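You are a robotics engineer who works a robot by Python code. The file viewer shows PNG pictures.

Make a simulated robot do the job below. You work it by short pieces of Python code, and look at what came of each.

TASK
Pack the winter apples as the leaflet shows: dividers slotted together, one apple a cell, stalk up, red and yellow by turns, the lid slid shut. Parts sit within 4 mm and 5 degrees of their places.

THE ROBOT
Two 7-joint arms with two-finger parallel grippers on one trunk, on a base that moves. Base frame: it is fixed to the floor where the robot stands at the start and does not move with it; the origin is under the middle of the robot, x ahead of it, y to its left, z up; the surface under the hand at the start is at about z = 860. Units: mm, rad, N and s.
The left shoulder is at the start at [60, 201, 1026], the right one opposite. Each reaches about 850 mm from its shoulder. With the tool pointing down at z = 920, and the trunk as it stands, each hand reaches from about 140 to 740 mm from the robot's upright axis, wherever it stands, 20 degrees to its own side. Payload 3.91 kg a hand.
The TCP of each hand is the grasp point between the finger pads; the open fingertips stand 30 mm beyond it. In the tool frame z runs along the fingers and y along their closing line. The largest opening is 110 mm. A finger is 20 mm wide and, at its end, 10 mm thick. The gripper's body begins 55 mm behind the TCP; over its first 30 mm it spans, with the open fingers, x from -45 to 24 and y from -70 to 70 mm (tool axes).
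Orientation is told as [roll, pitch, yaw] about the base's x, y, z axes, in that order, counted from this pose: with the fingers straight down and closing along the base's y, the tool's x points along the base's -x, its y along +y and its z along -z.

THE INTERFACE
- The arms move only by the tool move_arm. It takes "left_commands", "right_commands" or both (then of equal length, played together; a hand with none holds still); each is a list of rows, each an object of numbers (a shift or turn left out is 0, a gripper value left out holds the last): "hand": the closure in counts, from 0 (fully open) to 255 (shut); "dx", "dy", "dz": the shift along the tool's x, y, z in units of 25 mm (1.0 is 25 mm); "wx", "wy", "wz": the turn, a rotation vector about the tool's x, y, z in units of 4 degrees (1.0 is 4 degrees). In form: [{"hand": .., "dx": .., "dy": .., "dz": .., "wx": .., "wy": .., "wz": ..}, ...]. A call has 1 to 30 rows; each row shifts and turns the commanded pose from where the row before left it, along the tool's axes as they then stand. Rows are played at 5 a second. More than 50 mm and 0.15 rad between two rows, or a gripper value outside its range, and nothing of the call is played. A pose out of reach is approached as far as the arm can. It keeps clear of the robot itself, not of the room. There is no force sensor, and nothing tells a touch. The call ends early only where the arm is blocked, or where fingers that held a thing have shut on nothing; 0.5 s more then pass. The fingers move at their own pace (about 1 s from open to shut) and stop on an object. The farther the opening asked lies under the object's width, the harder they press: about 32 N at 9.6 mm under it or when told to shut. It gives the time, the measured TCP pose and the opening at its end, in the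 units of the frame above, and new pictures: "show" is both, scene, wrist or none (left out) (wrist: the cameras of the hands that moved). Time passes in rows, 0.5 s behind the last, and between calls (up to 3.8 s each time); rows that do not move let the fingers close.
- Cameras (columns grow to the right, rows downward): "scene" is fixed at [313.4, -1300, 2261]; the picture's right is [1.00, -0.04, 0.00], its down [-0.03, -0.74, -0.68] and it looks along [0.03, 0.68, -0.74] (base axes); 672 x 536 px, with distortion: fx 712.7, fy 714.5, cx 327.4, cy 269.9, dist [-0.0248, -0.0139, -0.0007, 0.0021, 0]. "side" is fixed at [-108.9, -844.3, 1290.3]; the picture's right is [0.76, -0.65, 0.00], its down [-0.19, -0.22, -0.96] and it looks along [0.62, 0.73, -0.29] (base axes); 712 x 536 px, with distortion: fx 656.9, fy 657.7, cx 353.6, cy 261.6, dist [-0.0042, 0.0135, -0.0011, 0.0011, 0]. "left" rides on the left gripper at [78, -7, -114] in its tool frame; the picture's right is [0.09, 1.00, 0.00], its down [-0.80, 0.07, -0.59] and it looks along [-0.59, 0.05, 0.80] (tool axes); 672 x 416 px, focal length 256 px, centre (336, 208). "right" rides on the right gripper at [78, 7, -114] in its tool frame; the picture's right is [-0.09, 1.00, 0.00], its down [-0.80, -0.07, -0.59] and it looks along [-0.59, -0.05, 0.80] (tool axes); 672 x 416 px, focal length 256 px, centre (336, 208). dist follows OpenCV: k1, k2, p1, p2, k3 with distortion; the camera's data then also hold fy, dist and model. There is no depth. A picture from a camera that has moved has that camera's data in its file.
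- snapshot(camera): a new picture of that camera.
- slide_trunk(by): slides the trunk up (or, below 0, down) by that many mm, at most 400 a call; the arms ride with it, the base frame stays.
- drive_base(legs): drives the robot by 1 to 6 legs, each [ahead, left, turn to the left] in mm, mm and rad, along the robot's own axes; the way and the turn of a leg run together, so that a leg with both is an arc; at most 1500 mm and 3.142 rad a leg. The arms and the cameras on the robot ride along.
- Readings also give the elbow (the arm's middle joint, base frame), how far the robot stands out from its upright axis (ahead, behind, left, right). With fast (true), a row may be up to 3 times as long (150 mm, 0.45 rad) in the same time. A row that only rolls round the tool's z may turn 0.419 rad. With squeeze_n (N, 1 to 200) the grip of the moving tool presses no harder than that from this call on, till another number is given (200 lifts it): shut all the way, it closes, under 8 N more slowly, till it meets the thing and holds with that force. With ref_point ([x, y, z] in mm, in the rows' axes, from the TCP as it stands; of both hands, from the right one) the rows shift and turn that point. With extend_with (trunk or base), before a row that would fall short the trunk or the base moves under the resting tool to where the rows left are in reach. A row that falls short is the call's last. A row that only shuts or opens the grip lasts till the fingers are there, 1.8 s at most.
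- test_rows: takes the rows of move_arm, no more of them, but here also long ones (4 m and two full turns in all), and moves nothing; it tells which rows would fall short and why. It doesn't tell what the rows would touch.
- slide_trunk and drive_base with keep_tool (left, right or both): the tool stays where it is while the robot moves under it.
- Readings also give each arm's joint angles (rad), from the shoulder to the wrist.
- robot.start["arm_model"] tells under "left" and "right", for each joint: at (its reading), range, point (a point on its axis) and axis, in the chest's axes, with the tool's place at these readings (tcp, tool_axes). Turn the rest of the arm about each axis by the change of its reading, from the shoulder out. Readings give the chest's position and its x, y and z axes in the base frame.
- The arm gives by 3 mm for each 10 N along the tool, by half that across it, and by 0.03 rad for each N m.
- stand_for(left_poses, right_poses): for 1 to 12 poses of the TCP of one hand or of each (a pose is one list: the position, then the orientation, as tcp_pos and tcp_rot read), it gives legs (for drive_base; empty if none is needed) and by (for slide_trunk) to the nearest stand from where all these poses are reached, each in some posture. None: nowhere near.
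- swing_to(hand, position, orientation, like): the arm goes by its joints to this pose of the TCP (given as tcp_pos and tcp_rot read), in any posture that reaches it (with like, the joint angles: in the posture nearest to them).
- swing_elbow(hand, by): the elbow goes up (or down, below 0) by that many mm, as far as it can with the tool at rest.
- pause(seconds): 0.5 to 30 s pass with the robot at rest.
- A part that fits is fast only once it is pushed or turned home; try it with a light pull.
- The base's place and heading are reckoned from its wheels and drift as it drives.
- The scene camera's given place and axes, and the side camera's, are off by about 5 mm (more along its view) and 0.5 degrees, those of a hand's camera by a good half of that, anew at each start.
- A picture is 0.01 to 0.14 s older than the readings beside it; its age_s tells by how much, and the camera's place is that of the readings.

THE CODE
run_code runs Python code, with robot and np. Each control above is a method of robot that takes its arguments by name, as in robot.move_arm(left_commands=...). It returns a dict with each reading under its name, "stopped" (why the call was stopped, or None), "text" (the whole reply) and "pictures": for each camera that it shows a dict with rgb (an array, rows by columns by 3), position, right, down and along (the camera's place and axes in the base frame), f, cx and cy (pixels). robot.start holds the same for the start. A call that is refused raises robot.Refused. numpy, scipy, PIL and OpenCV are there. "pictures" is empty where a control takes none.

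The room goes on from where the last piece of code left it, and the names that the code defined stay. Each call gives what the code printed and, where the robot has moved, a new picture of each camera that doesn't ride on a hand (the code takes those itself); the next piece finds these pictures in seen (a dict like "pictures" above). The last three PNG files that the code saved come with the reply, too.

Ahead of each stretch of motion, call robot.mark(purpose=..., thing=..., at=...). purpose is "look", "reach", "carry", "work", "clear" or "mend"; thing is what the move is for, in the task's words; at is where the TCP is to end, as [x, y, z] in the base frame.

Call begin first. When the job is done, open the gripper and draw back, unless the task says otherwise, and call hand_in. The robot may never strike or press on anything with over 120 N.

Request:
begin()

```text
The code runs in /workdir/runs/start0.
clock: 0.0
left_tcp_pos: [308.8, 0.1, 1186.4]
left_tcp_rot: [0.0, 0.0, 0.001]
left_opening: 110.0
left_joint angles: [-0.803, 0.278, 0.129, 1.457, -0.243, 1.693, 0.935]
left_elbow: [124.4, 247.5, 1357.6]
right_tcp_pos: [315.4, -365.1, 1216.9]
right_tcp_rot: [0.002, 0.001, -0.001]
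right_opening: 110.1
right_joint angles: [0.545, -0.145, 0.389, 1.396, -0.298, 1.81, -0.237]
right_elbow: [18.4, -290.4, 1349.6]
trunk travel left (down, up): [-470.0, 120.0]
robot x, y, heading: [-1.7, 2.7, -0.003]
stands out: [361.0, 287.0, 325.0, 435.0]
chest position: [0.6, -0.4, 1025.8]
chest axes: [[1.0, 0.0, -0.0009], [0.0, 1.0, 0.0007], [0.0009, -0.0007, 1.0]]
at 0 s; pictures: scene, side
```

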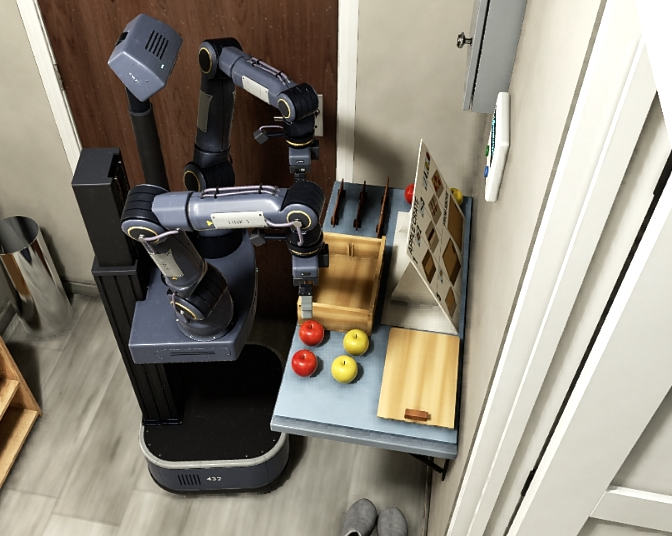

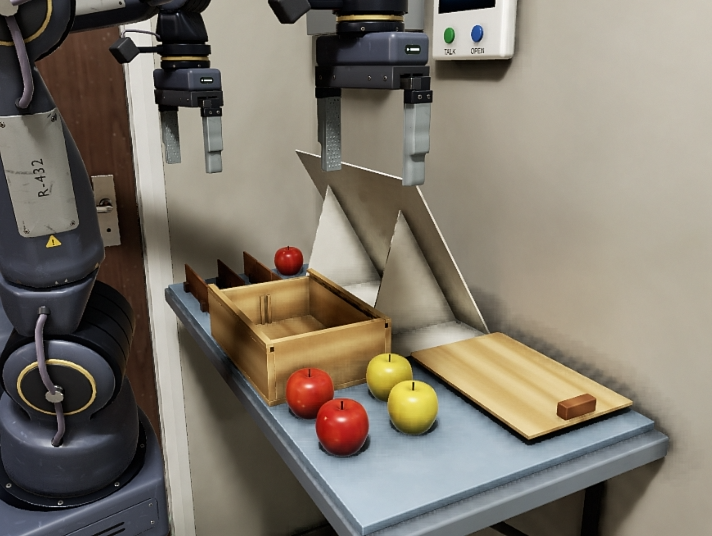

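```python
from PIL import Image
import cv2
print(robot.start.keys())
print(robot.start['arm_model'])
P={}
for c in ['scene','side','left','right']:
    r=robot.snapshot(camera=c)
    P[c]=r['pictures'][c]
    print(c,{k:v for k,v in P[c].items() if k!='rgb'})
def save(p,name,box=None,s=2):
    im=Image.fromarray(p['rgb'] if isinstance(p,dict) else p)
    if box: im=im.crop(box)
    im=im.resize((int(im.width*s),int(im.height*s)),Image.LANCZOS); im.save(name)
save(P['left'],'l.png');save(P['right'],'r.png');save(P['scene'],'s.png',(250,120,500,470),4)
```

```text
dict_keys(['stopped', 'text', 'clock', 'left_tcp_pos', 'left_tcp_rot', 'left_opening', 'left_joint angles', 'left_elbow', 'right_tcp_pos', 'right_tcp_rot', 'right_opening', 'right_joint angles', 'right_elbow', 'trunk travel left (down, up)', 'robot x, y, heading', 'stands out', 'chest position', 'chest axes', 'pictures', 'arm_model'])
{'left': {'at': [-0.80268, 0.27698, 0.12881, 1.45665, -0.24295, 1.69245, 0.93637], 'range': [[-2.25147, 2.25147], [-1.46608, 2.05949], [-2.56563, 2.56563], [0.03491, 2.6529], [-2.86234, 2.86234], [-2.00713, 2.00713], [-3.00197, 3.00197]], 'point': [[59.2, 146.8, -151.0], [59.0, 202.1, 0.1], [78.2, 216.9, 98.6], [122.9, 251.3, 328.4], [181.7, 171.5, 340.6], [306.5, 2.0, 366.7], [306.5, 1.9, 296.7]], 'axis': [[-0.0009, 0.3435, 0.9392], [0.7195, 0.6525, -0.238], [-0.189, -0.1458, -0.9711], [0.7993, 0.5516, -0.2384], [-0.5883, 0.7993, -0.1227], [0.8054, 0.5928, 0.0003], [-0.0011, 0.0009, 1.0]], 'slides': [False, False, False, False, False, False, False], 'tcp': [306.7, 1.8, 161.7], 'tool_axes': [[-1.0, 0.0, -0.0011], [0.0, 1.0, -0.0009], [0.0011, -0.0009, -1.0]]}, 'right': {'at': [0.54524, -0.14469, 0.38938, 1.39714, -0.2988, 1.81026, -0.23789], 'range': [[-2.25147, 2.25147], [-1.46608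, 2.05949], [-2.56563, 2.56563], [0.03491, 2.6529], [-2.86234, 2.86234], [-2.00713, 2.00713], [-3.00197, 3.00197]], 'point': [[59.2, -145.6, -150.8], [59.0, -200.7, 0.4], [46.4, -228.0, 97.3], [17.1, -291.5, 323.3], [111.2, -314.5, 347.1], [311.4, -363.4, 397.8], [311.5, -363.4, 327.8]], 'axis': [[0.0009, 0.3423, -0.9396], [0.5184, 0.8033, 0.2931], [-0.1242, -0.2684, 0.9553], [0.1584, 0.945, 0.2861], [0.9433, -0.2305, 0.2388], [0.2373, 0.9714, 0.0003], [0.0018, -0.0001, -1.0]], 'slides': [False, False, False, False, False, False, False], 'tcp': [311.7, -363.4, 192.8], 'tool_axes': [[-1.0, 0.0017, -0.0018], [0.0017, 1.0, -0.0001], [0.0018, -0.0001, -1.0]]}}
scene {'position': array([  313.4, -1300. ,  2261. ]), 'right': array([ 0.999 , -0.0445,  0.    ]), 'down': array([-0.0327, -0.7351, -0.6772]), 'along': array([ 0.0301,  0.6765, -0.7358]), 'f': 712.7, 'cx': 327.4, 'cy': 269.9, 'fy': 714.5, 'dist': array([-0.0248, -0.0139, -0.0007,  0.0021,  0.    ]), 'model': 'radial', 'age_s': 0.038}
side {'position': array([-108.9, -844.3, 1290.3]), 'right': array([ 0.7614, -0.6483,  0.    ]), 'down': array([-0.1884, -0.2213, -0.9568]), 'along': array([ 0.6203,  0.7285, -0.2907]), 'f': 656.9, 'cx': 353.6, 'cy': 261.6, 'fy': 657.7, 'dist': array([-0.0042,  0.0135, -0.0011,  0.0011,  0.    ]), 'model': 'radial', 'age_s': 0.027}
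left {'position': array([ 230.6,   -8.5, 1300. ]), 'right': array([-8.770e-02,  9.961e-01,  9.000e-04]), 'down': array([0.802 , 0.07  , 0.5932]), 'along': array([ 0.5909,  0.0528, -0.805 ]), 'f': 255.9, 'cx': 336.0, 'cy': 208.0, 'age_s': 0.045}
right {'position': array([ 235.3, -357.8, 1330.5]), 'right': array([8.94e-02, 9.96e-01, 2.00e-04]), 'down': array([ 0.8009, -0.0719,  0.5944]), 'along': array([ 0.5921, -0.0531, -0.8041]), 'f': 255.9, 'cx': 336.0, 'cy': 208.0, 'age_s': 0.041}
at 0 s; pictures: l.png, r.png, s.png
```

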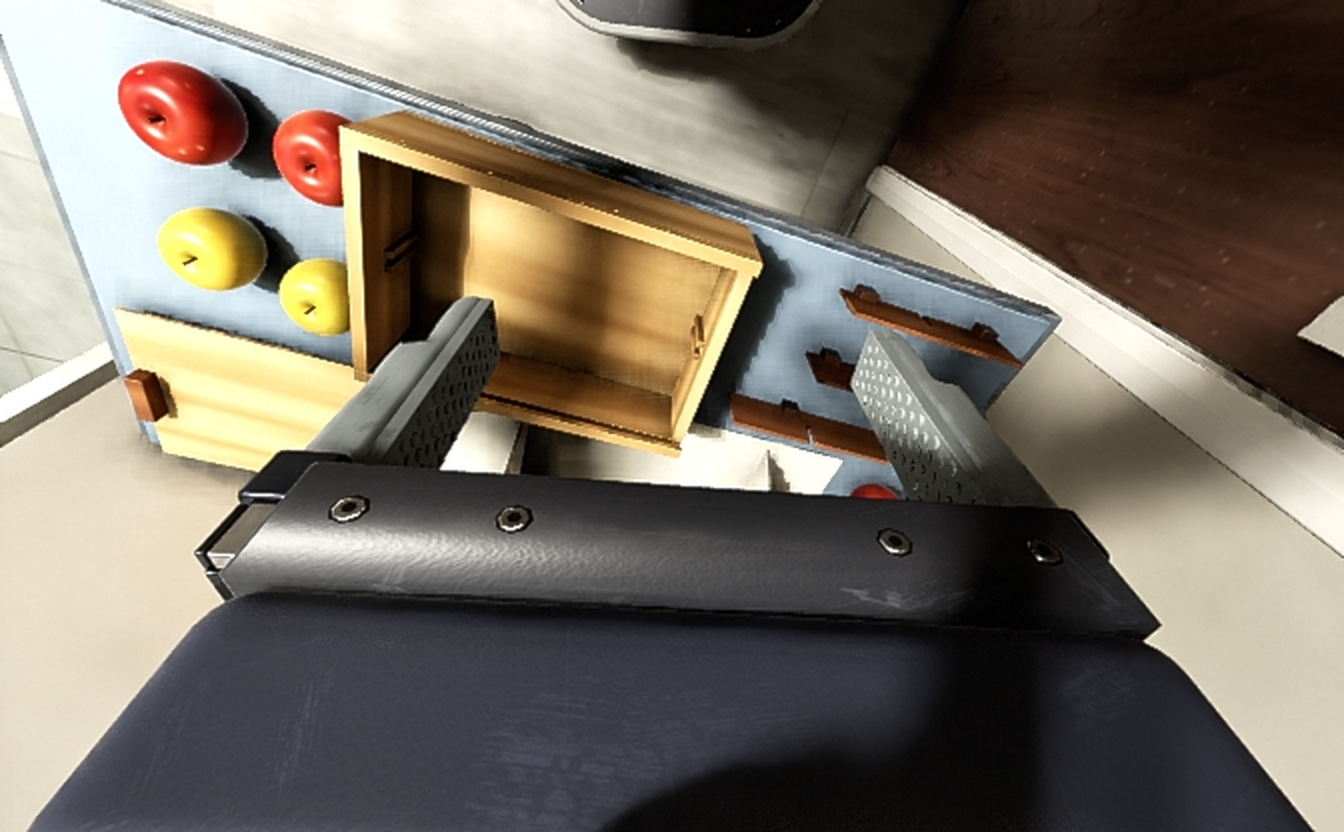

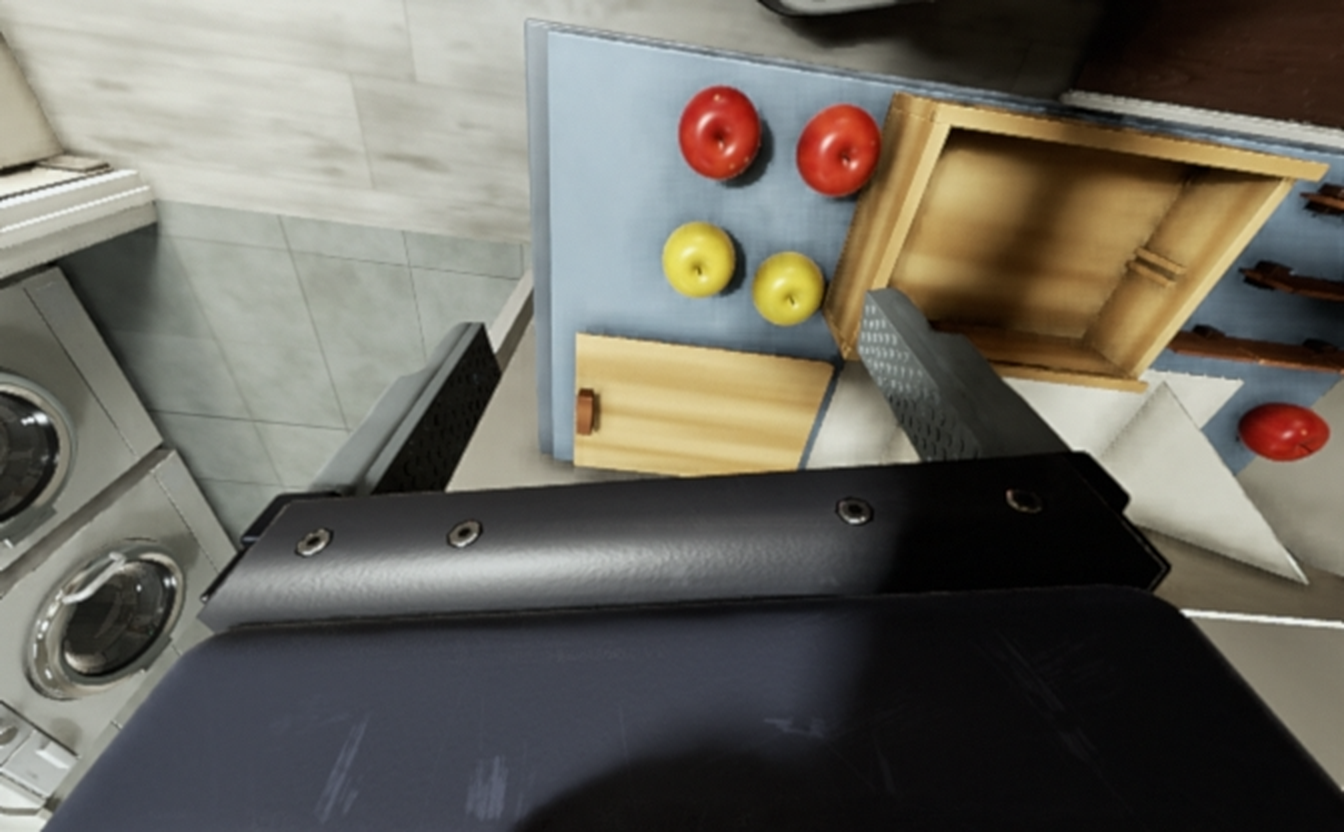

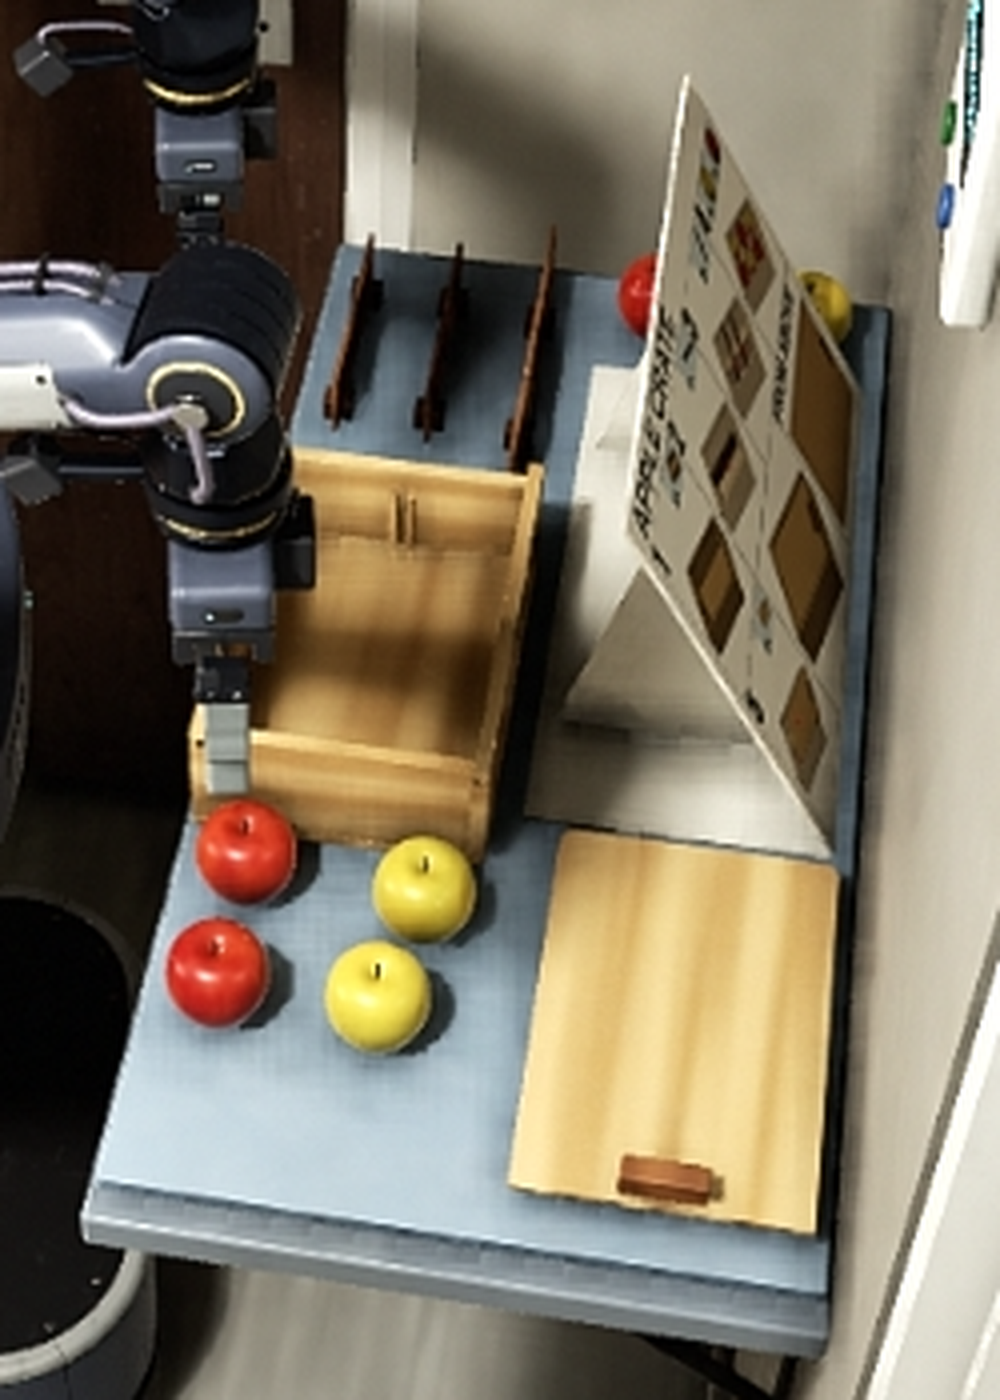

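```python
def ray(p,u,v):
    if 'dist' in p:
        K=np.array([[p['f'],0,p['cx']],[0,p['fy'],p['cy']],[0,0,1]])
        x,y=cv2.undistortPoints(np.array([[[u,v]]],float),K,np.array(p['dist']))[0,0]
    else:
        x=(u-p['cx'])/p['f'];y=(v-p['cy'])/p['f']
    d=np.array(p['along'])+x*np.array(p['right'])+y*np.array(p['down'])
    return np.array(p['position'],float),d/np.linalg.norm(d)
def onz(p,u,v,z):
    o,d=ray(p,u,v);return o+d*(z-o[2])/d[2]
def proj(p,X):
    X=np.atleast_2d(np.array(X,float))-p['position']
    x=X@p['right'];y=X@p['down'];z=X@p['along'];x=x/z;y=y/z
    if 'dist' in p:
        k1,k2,p1,p2,k3=p['dist'];r2=x*x+y*y;k=1+k1*r2+k2*r2*r2+k3*r2**3
        x,y=x*k+2*p1*x*y+p2*(r2+2*x*x),y*k+p1*(r2+2*y*y)+2*p2*x*y
    return np.stack([p['f']*x+p['cx'],p.get('fy',p['f'])*y+p['cy']],-1)
def tri(*obs):
    A=np.zeros((3,3));b=np.zeros(3);rs=[ray(*o) for o in obs]
    for o,d in rs:
        M=np.eye(3)-np.outer(d,d);A+=M;b+=M@o
    X=np.linalg.solve(A,b)
    return X.round(1),[round(float(np.linalg.norm(np.cross(X-o,d))),1) for o,d in rs]
def avg(c,n=8):
    ps=[robot.snapshot(camera=c)['pictures'][c] for i in range(n)]
    p=dict(ps[-1]);p['rgb']=np.mean([q['rgb'].astype(float) for q in ps],0).round().astype(np.uint8);return p
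A0={c:avg(c) for c in ['scene','side','left','right']}
src=np.float32([[250+629/4,120+537/4],[250+687/4,120+75/4],[250+862/4,120+390/4],[250+832/4,120+853/4]])-0.5
H=cv2.getPerspectiveTransform(src,np.float32([[0,0],[1200,0],[1200,900],[0,900]]))
w=cv2.warpPerspective(A0['scene']['rgb'],H,(1200,900),flags=cv2.INTER_CUBIC)
save(w,'leaf.png',s=1)
save(A0['side'],'side.png',(150,220,450,470),5)
print(robot.snapshot(camera='side')['clock'])
```

```text
Traceback (most recent call last):
  File "code2", line 34, in <module>
    print(robot.snapshot(camera='side')['clock'])
          ~~~~~~~~~~~~~~~~~~~~~~~~~~~~~^^^^^^^^^
KeyError: 'clock'
at 0 s; pictures: leaf.png, side.png
```

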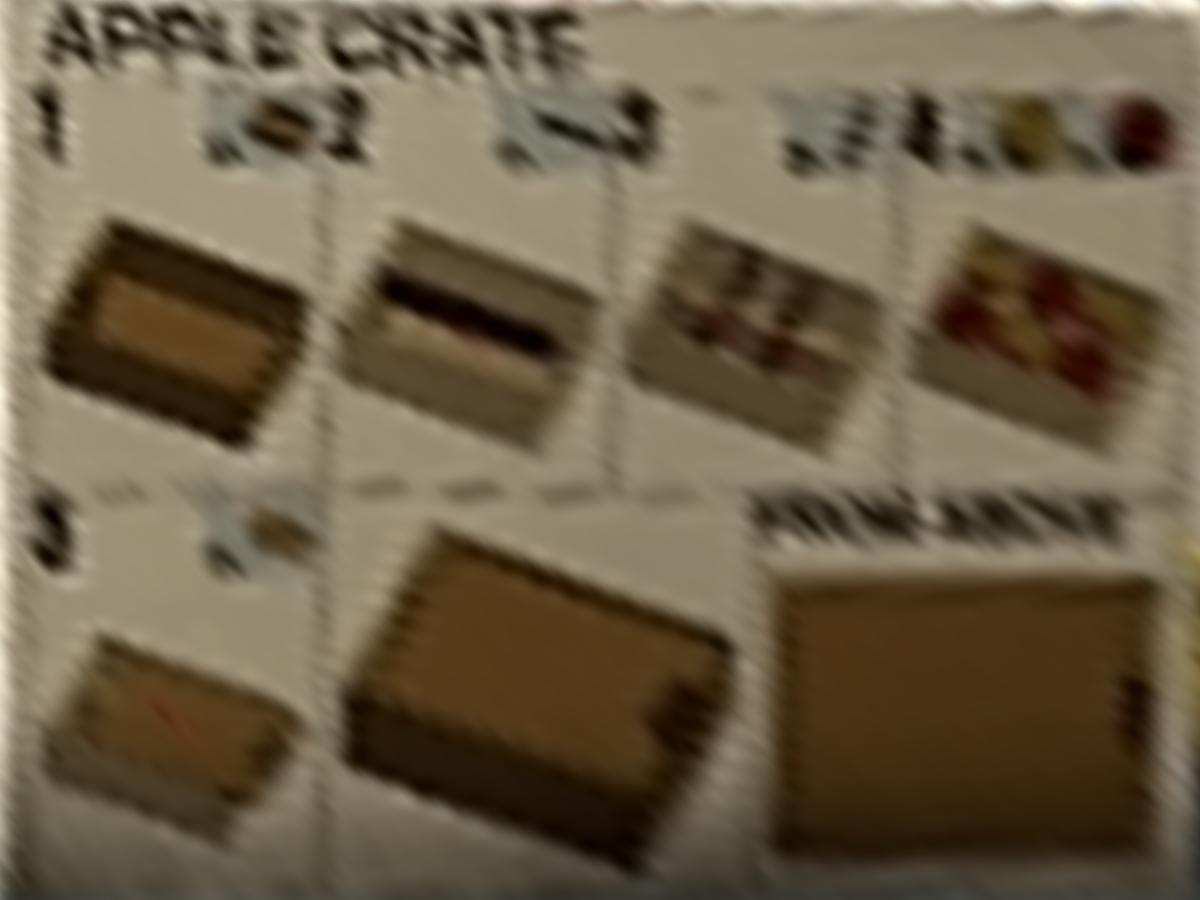

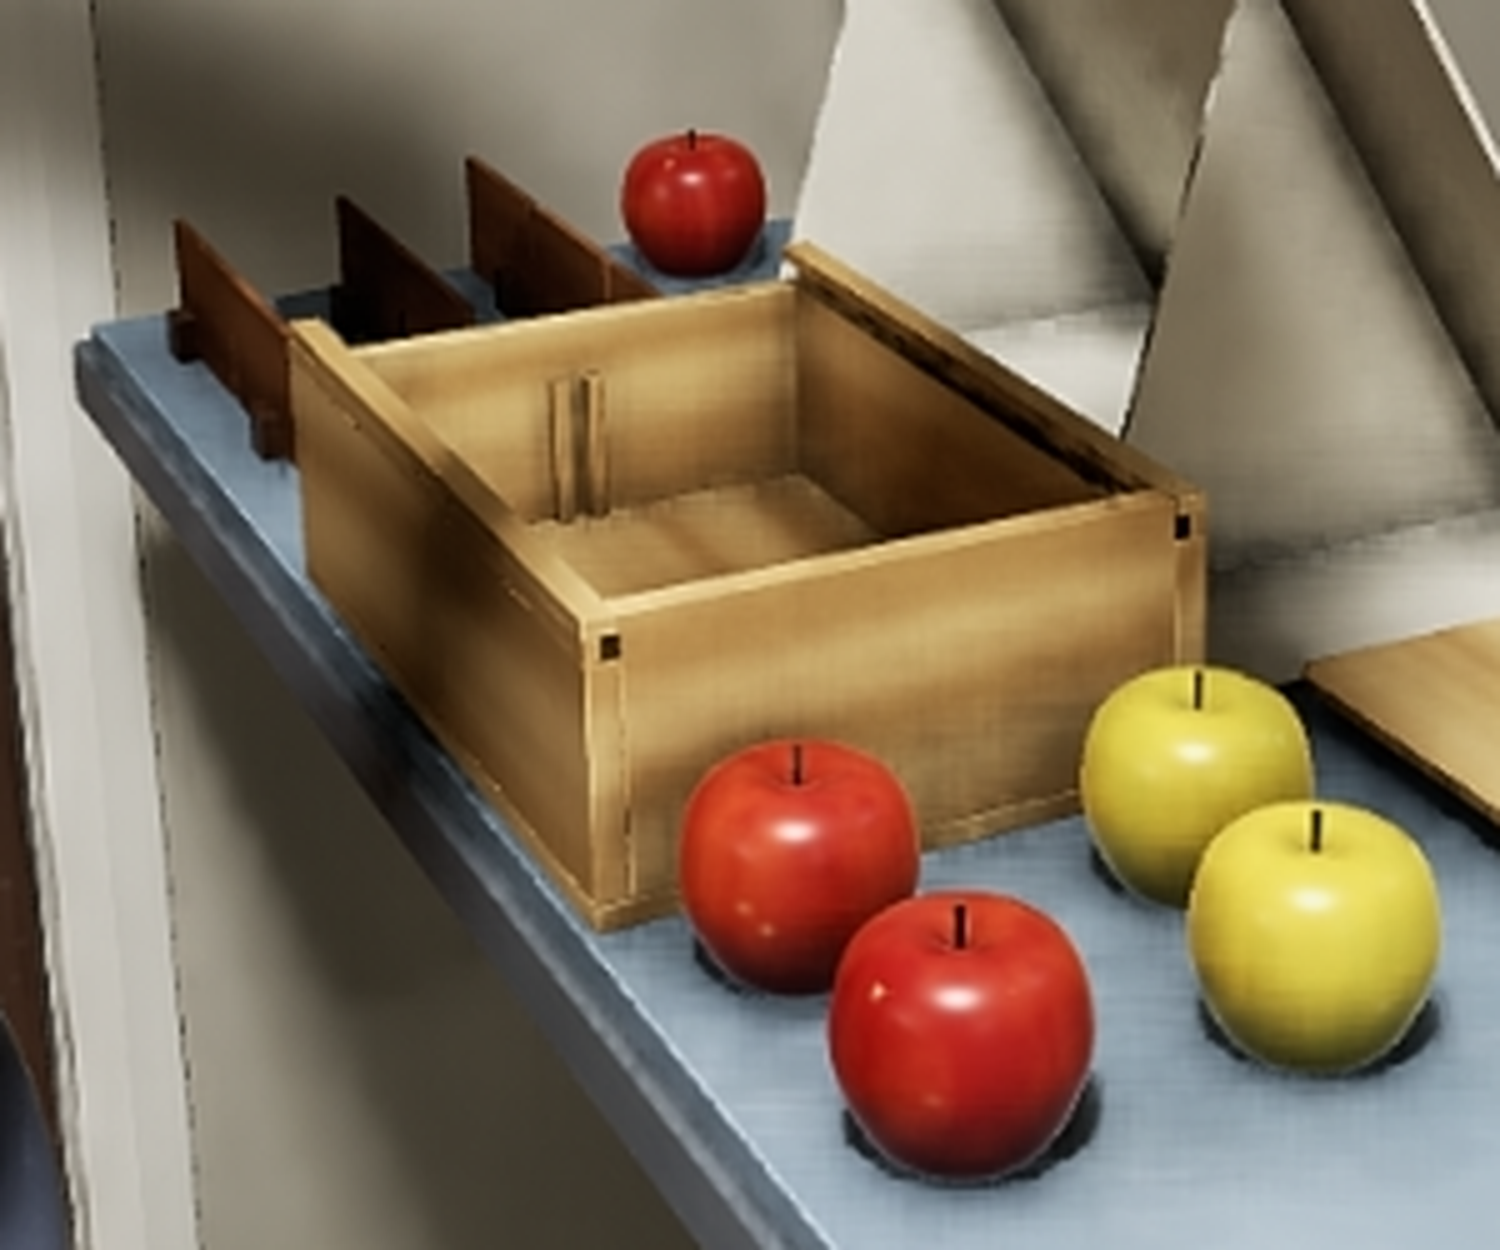

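```python
from PIL import ImageDraw
def zoom(p,name,box,s=6,gamma=1.0,pts=None,lines=None,grid=10):
    a=p['rgb'].astype(float)/255
    a=(a**gamma*255).astype(np.uint8)
    im=Image.fromarray(a).crop(box);im=im.resize((int(im.width*s),int(im.height*s)),Image.BICUBIC)
    d=ImageDraw.Draw(im)
    f=lambda u,v:((u-box[0]+.5)*s,(v-box[1]+.5)*s)
    if grid:
        for u in range(-(-box[0]//grid)*grid,box[2],grid):
            x=f(u,0)[0];d.line([x,0,x,8],fill=(0,255,0));d.text((x+2,8),str(u),fill=(0,255,0))
        for v in range(-(-box[1]//grid)*grid,box[3],grid):
            y=f(0,v)[1];d.line([0,y,8,y],fill=(0,255,0));d.text((10,y-5),str(v),fill=(0,255,0))
    if pts is not None:
        for u,v in proj(p,pts):
            x,y=f(u,v);d.ellipse([x-2,y-2,x+2,y+2],outline=(0,255,255))
    if lines is not None:
        for A,B in lines:
            q=proj(p,np.linspace(A,B,8));d.line([f(*k) for k in q],fill=(0,255,255),width=1)
    im.save(name)
def px(box,s,x,y): return (box[0]+x/s-.5,box[1]+y/s-.5)
zoom(A0['left'],'a.png',(160,40,400,240),6,0.8)
zoom(A0['left'],'b.png',(350,120,540,260),8,0.7)
zoom(A0['right'],'c.png',(400,30,672,240),5,0.8)
```

```text
at 0 s; pictures: a.png, b.png, c.png
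```

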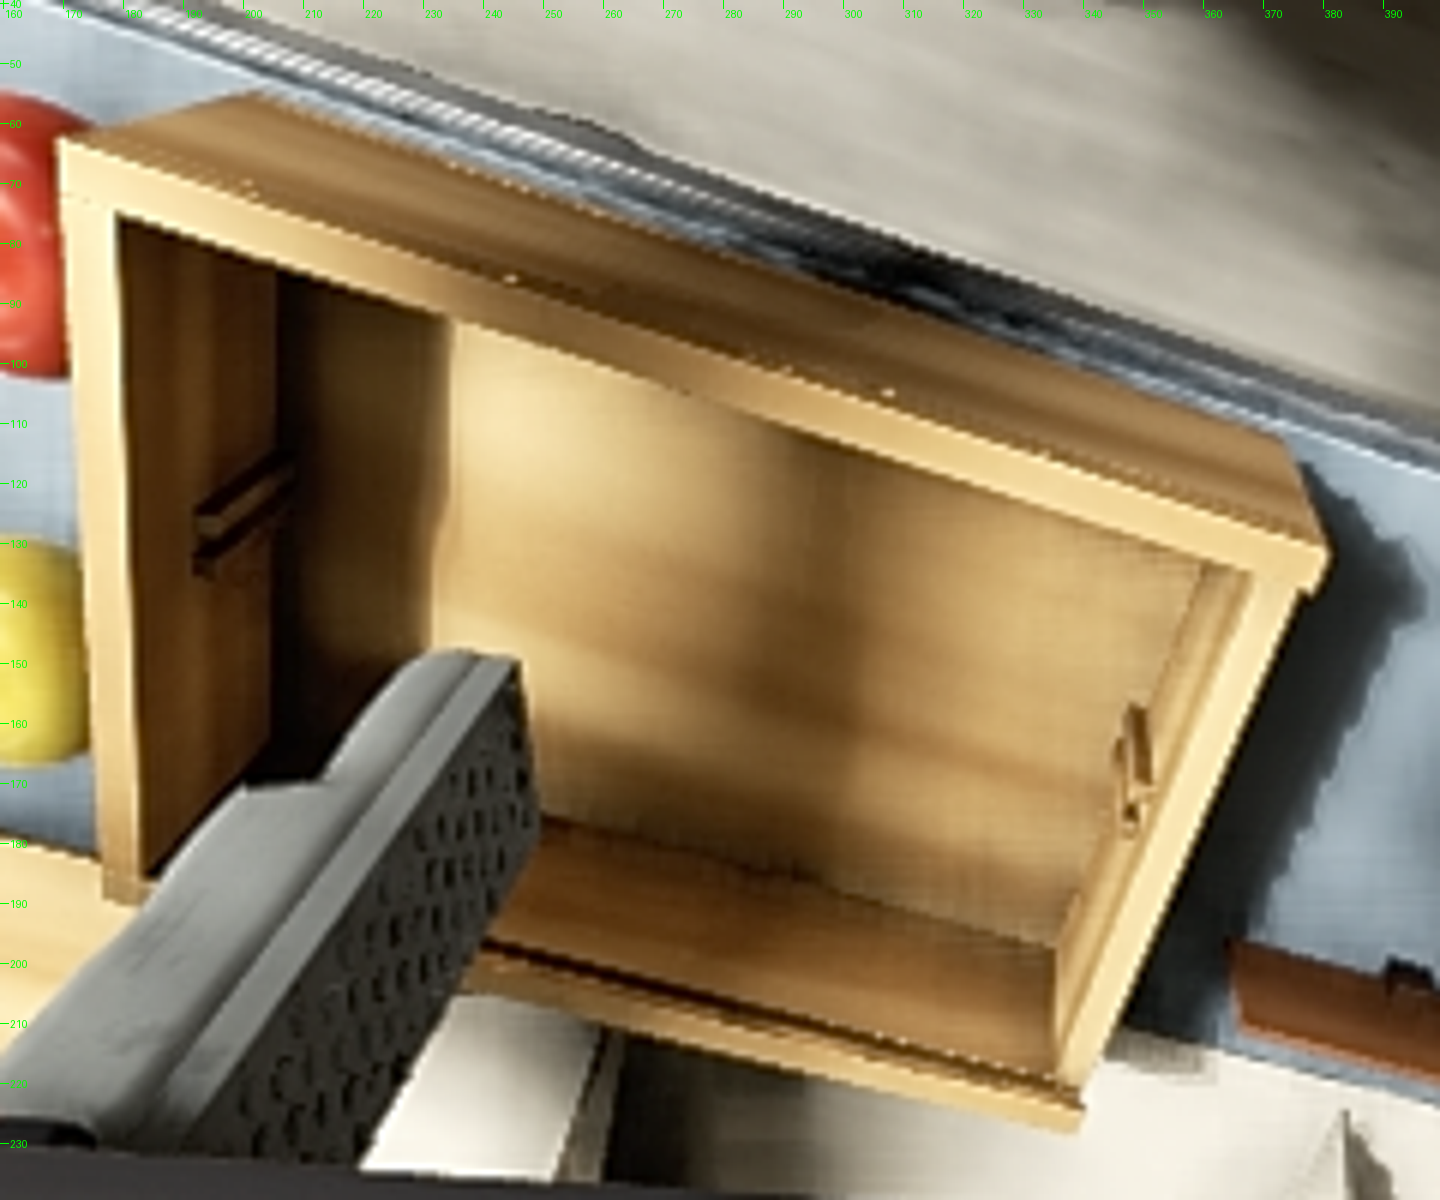

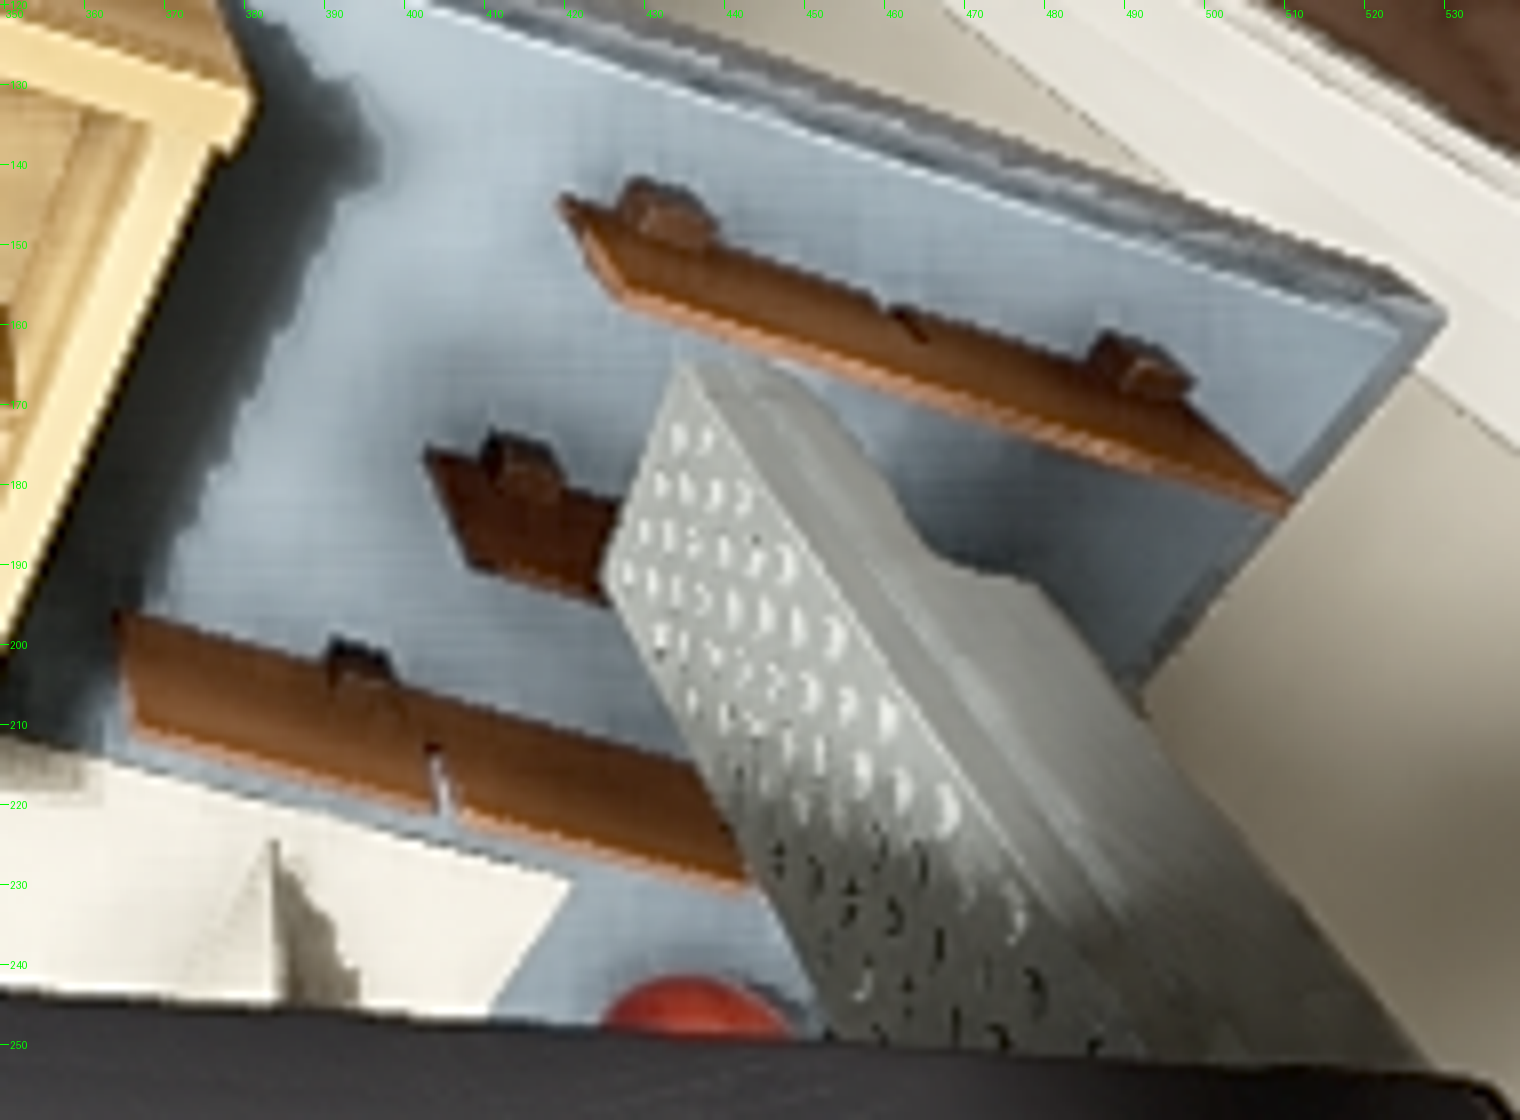

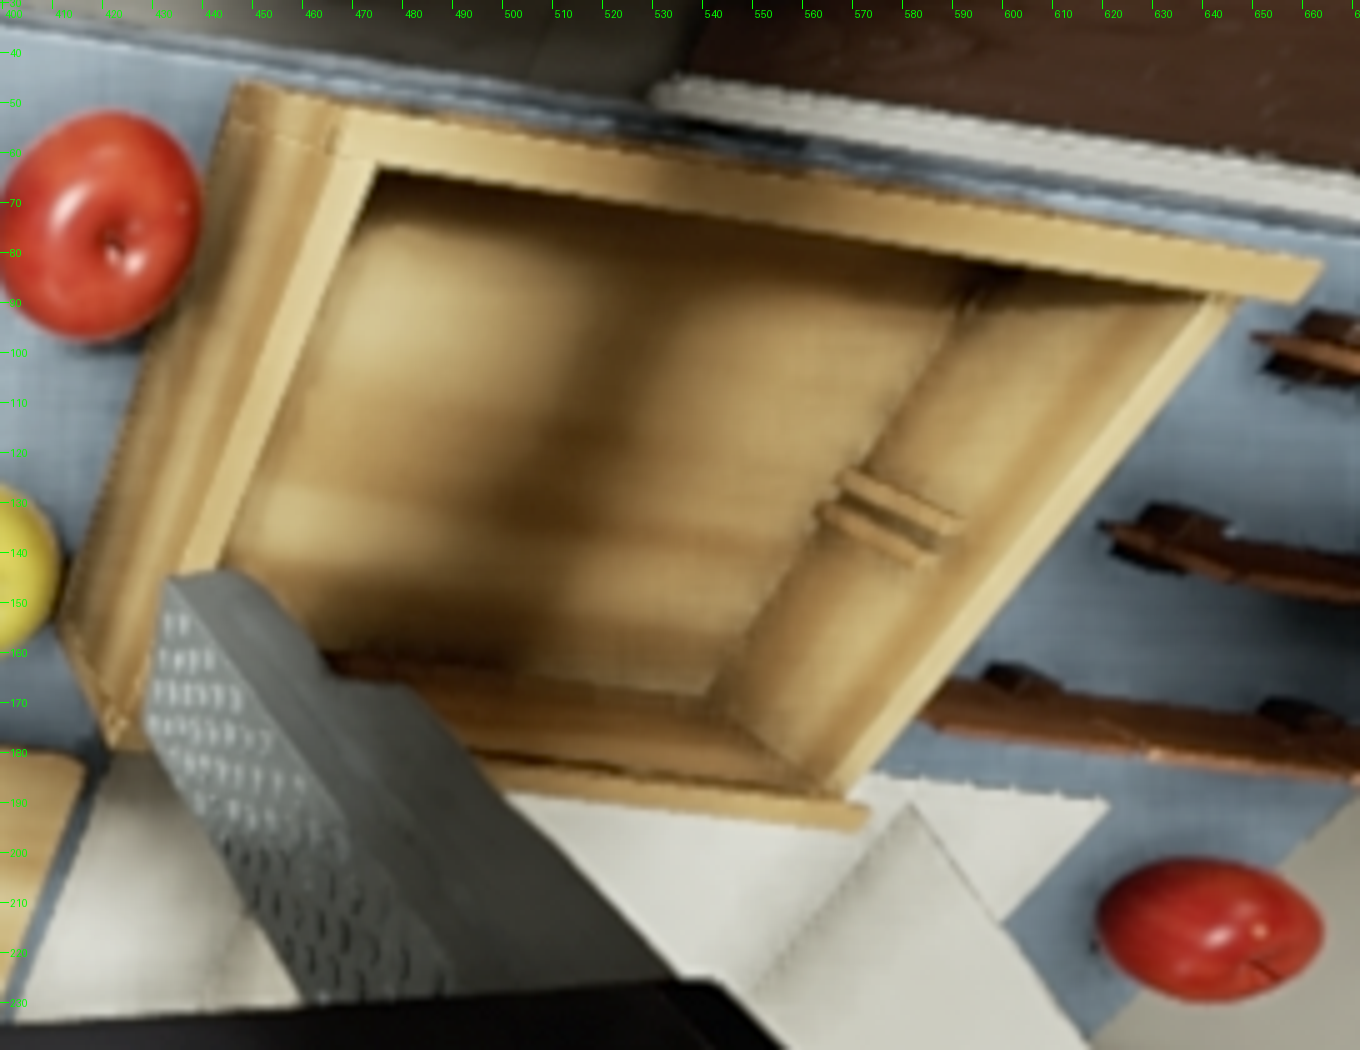

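```python
L,R,SC,SD=A0['left'],A0['right'],A0['scene'],A0['side']
la=lambda x,y:(L,*px((160,40),6,x,y)); lb=lambda x,y:(L,*px((350,120),8,x,y)); rc=lambda x,y:(R,*px((400,30),5,x,y))
sd=lambda x,y:(SD,*px((150,220),5,x,y)); sc=lambda x,y:(SC,*px((250,120),4,x,y))
l2=lambda x,y:(L,*px((0,0),2,x,y)); r2=lambda x,y:(R,*px((0,0),2,x,y))
OB={
'c_nr':[la(57,136),rc(345,107),sd(580,620)],
'c_nl':[la(1331,549),rc(1326,261),sd(290,323)],
'c_fl':[la(1077,1134),rc(859,832),sd(808,241),sc(541,464)],
'c_fr':[la(103,899),rc(108,750),sd(1206,492)],
'c_nr_in':[la(115,211),rc(379,165)],
'b_nr':[la(252,90),rc(238,80),sd(598,932)],
'floor_fl':[la(1056,946),rc(706,695),sd(801,474)],
'd1_a':[lb(618,300),sd(0,0)][:1]+[sc(331,378)],
'd1_b':[lb(1291,505),sd(181,220),sc(371,234)],
'd2_b':[sd(343,197),sc(459,243)],
'd3_b':[sd(473,158),sc(553,227)],
'd3_s1':[lb(447,813),rc(1152,752),sd(607,257)],
'stalkR1':[l2(150,119),r2(722,138),sd(960,906),sc(219,941)],
'stalkR2':[l2(305,170),rc(122,252),sd(798,746),sc(246,819)],
'stalkY1':[l2(186,262),r2(700,275),sd(1317,811),sc(378,962)],
'stalkY2':[l2(304,314),r2(793,304),sd(1199,671),sc(425,855)],
'stalkR3':[rc(1279,980),sd(692,130)],
'lid_nr':[l2(114,307),r2(577,333),sc(510,1184)],
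'lid_nl':[rc(85,762),sd(1306,665),sc(566,829)],
'lid_fr':[l2(163,453),r2(574,465),sc(816,1233)],
'leaf_top_l':[sc(687,75),(SD,296,150)],
'leaf_base_nl':[lb(572,881),rc(1110,803),sc(594,367)],
}
for k,o in OB.items(): print(k,*tri(*o))
print(onz(*sc(541,1184)[:1],*sc(100,1180)[1:],860), onz(*sc(826,1290),860),onz(*sc(890,308),860),onz(*sc(345,247),860))
zoom(SC,'a.png',(320,130,480,260),9,0.8)
zoom(SD,'b.png',(390,310,680,460),5,0.8)
zoom(R,'c.png',(270,30,440,250),6,1)
```

```text
c_nr [ 287.7 -199.8  957.5] [0.5, 6.7, 6.7]
c_nl [347.7  64.1 956. ] [0.4, 9.2, 9.5]
c_fl [524.4  22.1 955.6] [2.9, 9.1, 7.1, 5.7]
c_fr [ 467.6 -238.7  956.7] [1.2, 5.1, 4.3]
c_nr_in [ 296.8 -187.7  964.6] [2.1, 2.1]
b_nr [ 288.7 -197.9  870.6] [0.5, 7.9, 8.2]
floor_fl [514.9  17.5 875.2] [1.6, 9.4, 8.1]
d1_a [394.6 153.6 912.1] [4.2, 4.2]
d1_b [432.4 308.4 912.7] [7.1, 6.1, 6.5]
d2_b [491.7 277.3 919.3] [2.3, 2.3]
d3_b [561.1 293.1 918.8] [1.9, 1.9]
d3_s1 [527.4 152.7 919.5] [2.1, 9.3, 7.8]
stalkR1 [ 300.6 -333.4  927.7] [1.0, 8.2, 6.2, 3.0]
stalkR2 [ 321.3 -245.1  928.5] [0.6, 7.7, 6.2, 2.3]
stalkY1 [ 393.9 -353.7  928.4] [0.7, 4.9, 5.3, 0.9]
stalkY2 [ 426.4 -278.8  929.6] [1.7, 6.5, 5.2, 1.5]
stalkR3 [650.8 276.  918. ] [8.3, 8.3]
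lid_nr [ 458.5 -473.7  883.1] [2.6, 3.6, 1.8]
lid_nl [ 518.8 -225.   882.5] [7.3, 7.3, 2.9]
lid_fr [ 624.8 -511.5  885. ] [3.7, 3.5, 2.3]
leaf_top_l [ 624.6  189.5 1130.2] [1.9, 1.9]
leaf_base_nl [582.6 210.3 871. ] [4.7, 7.8, 9.3]
[ 231.70718859 -448.35508636  860.        ] [ 629.07643937 -535.0486033   860.        ] [809.89445707 262.40235695 860.        ] [411.91526303 349.102004   860.        ]
at 0 s; pictures: a.png, b.png, c.png
```

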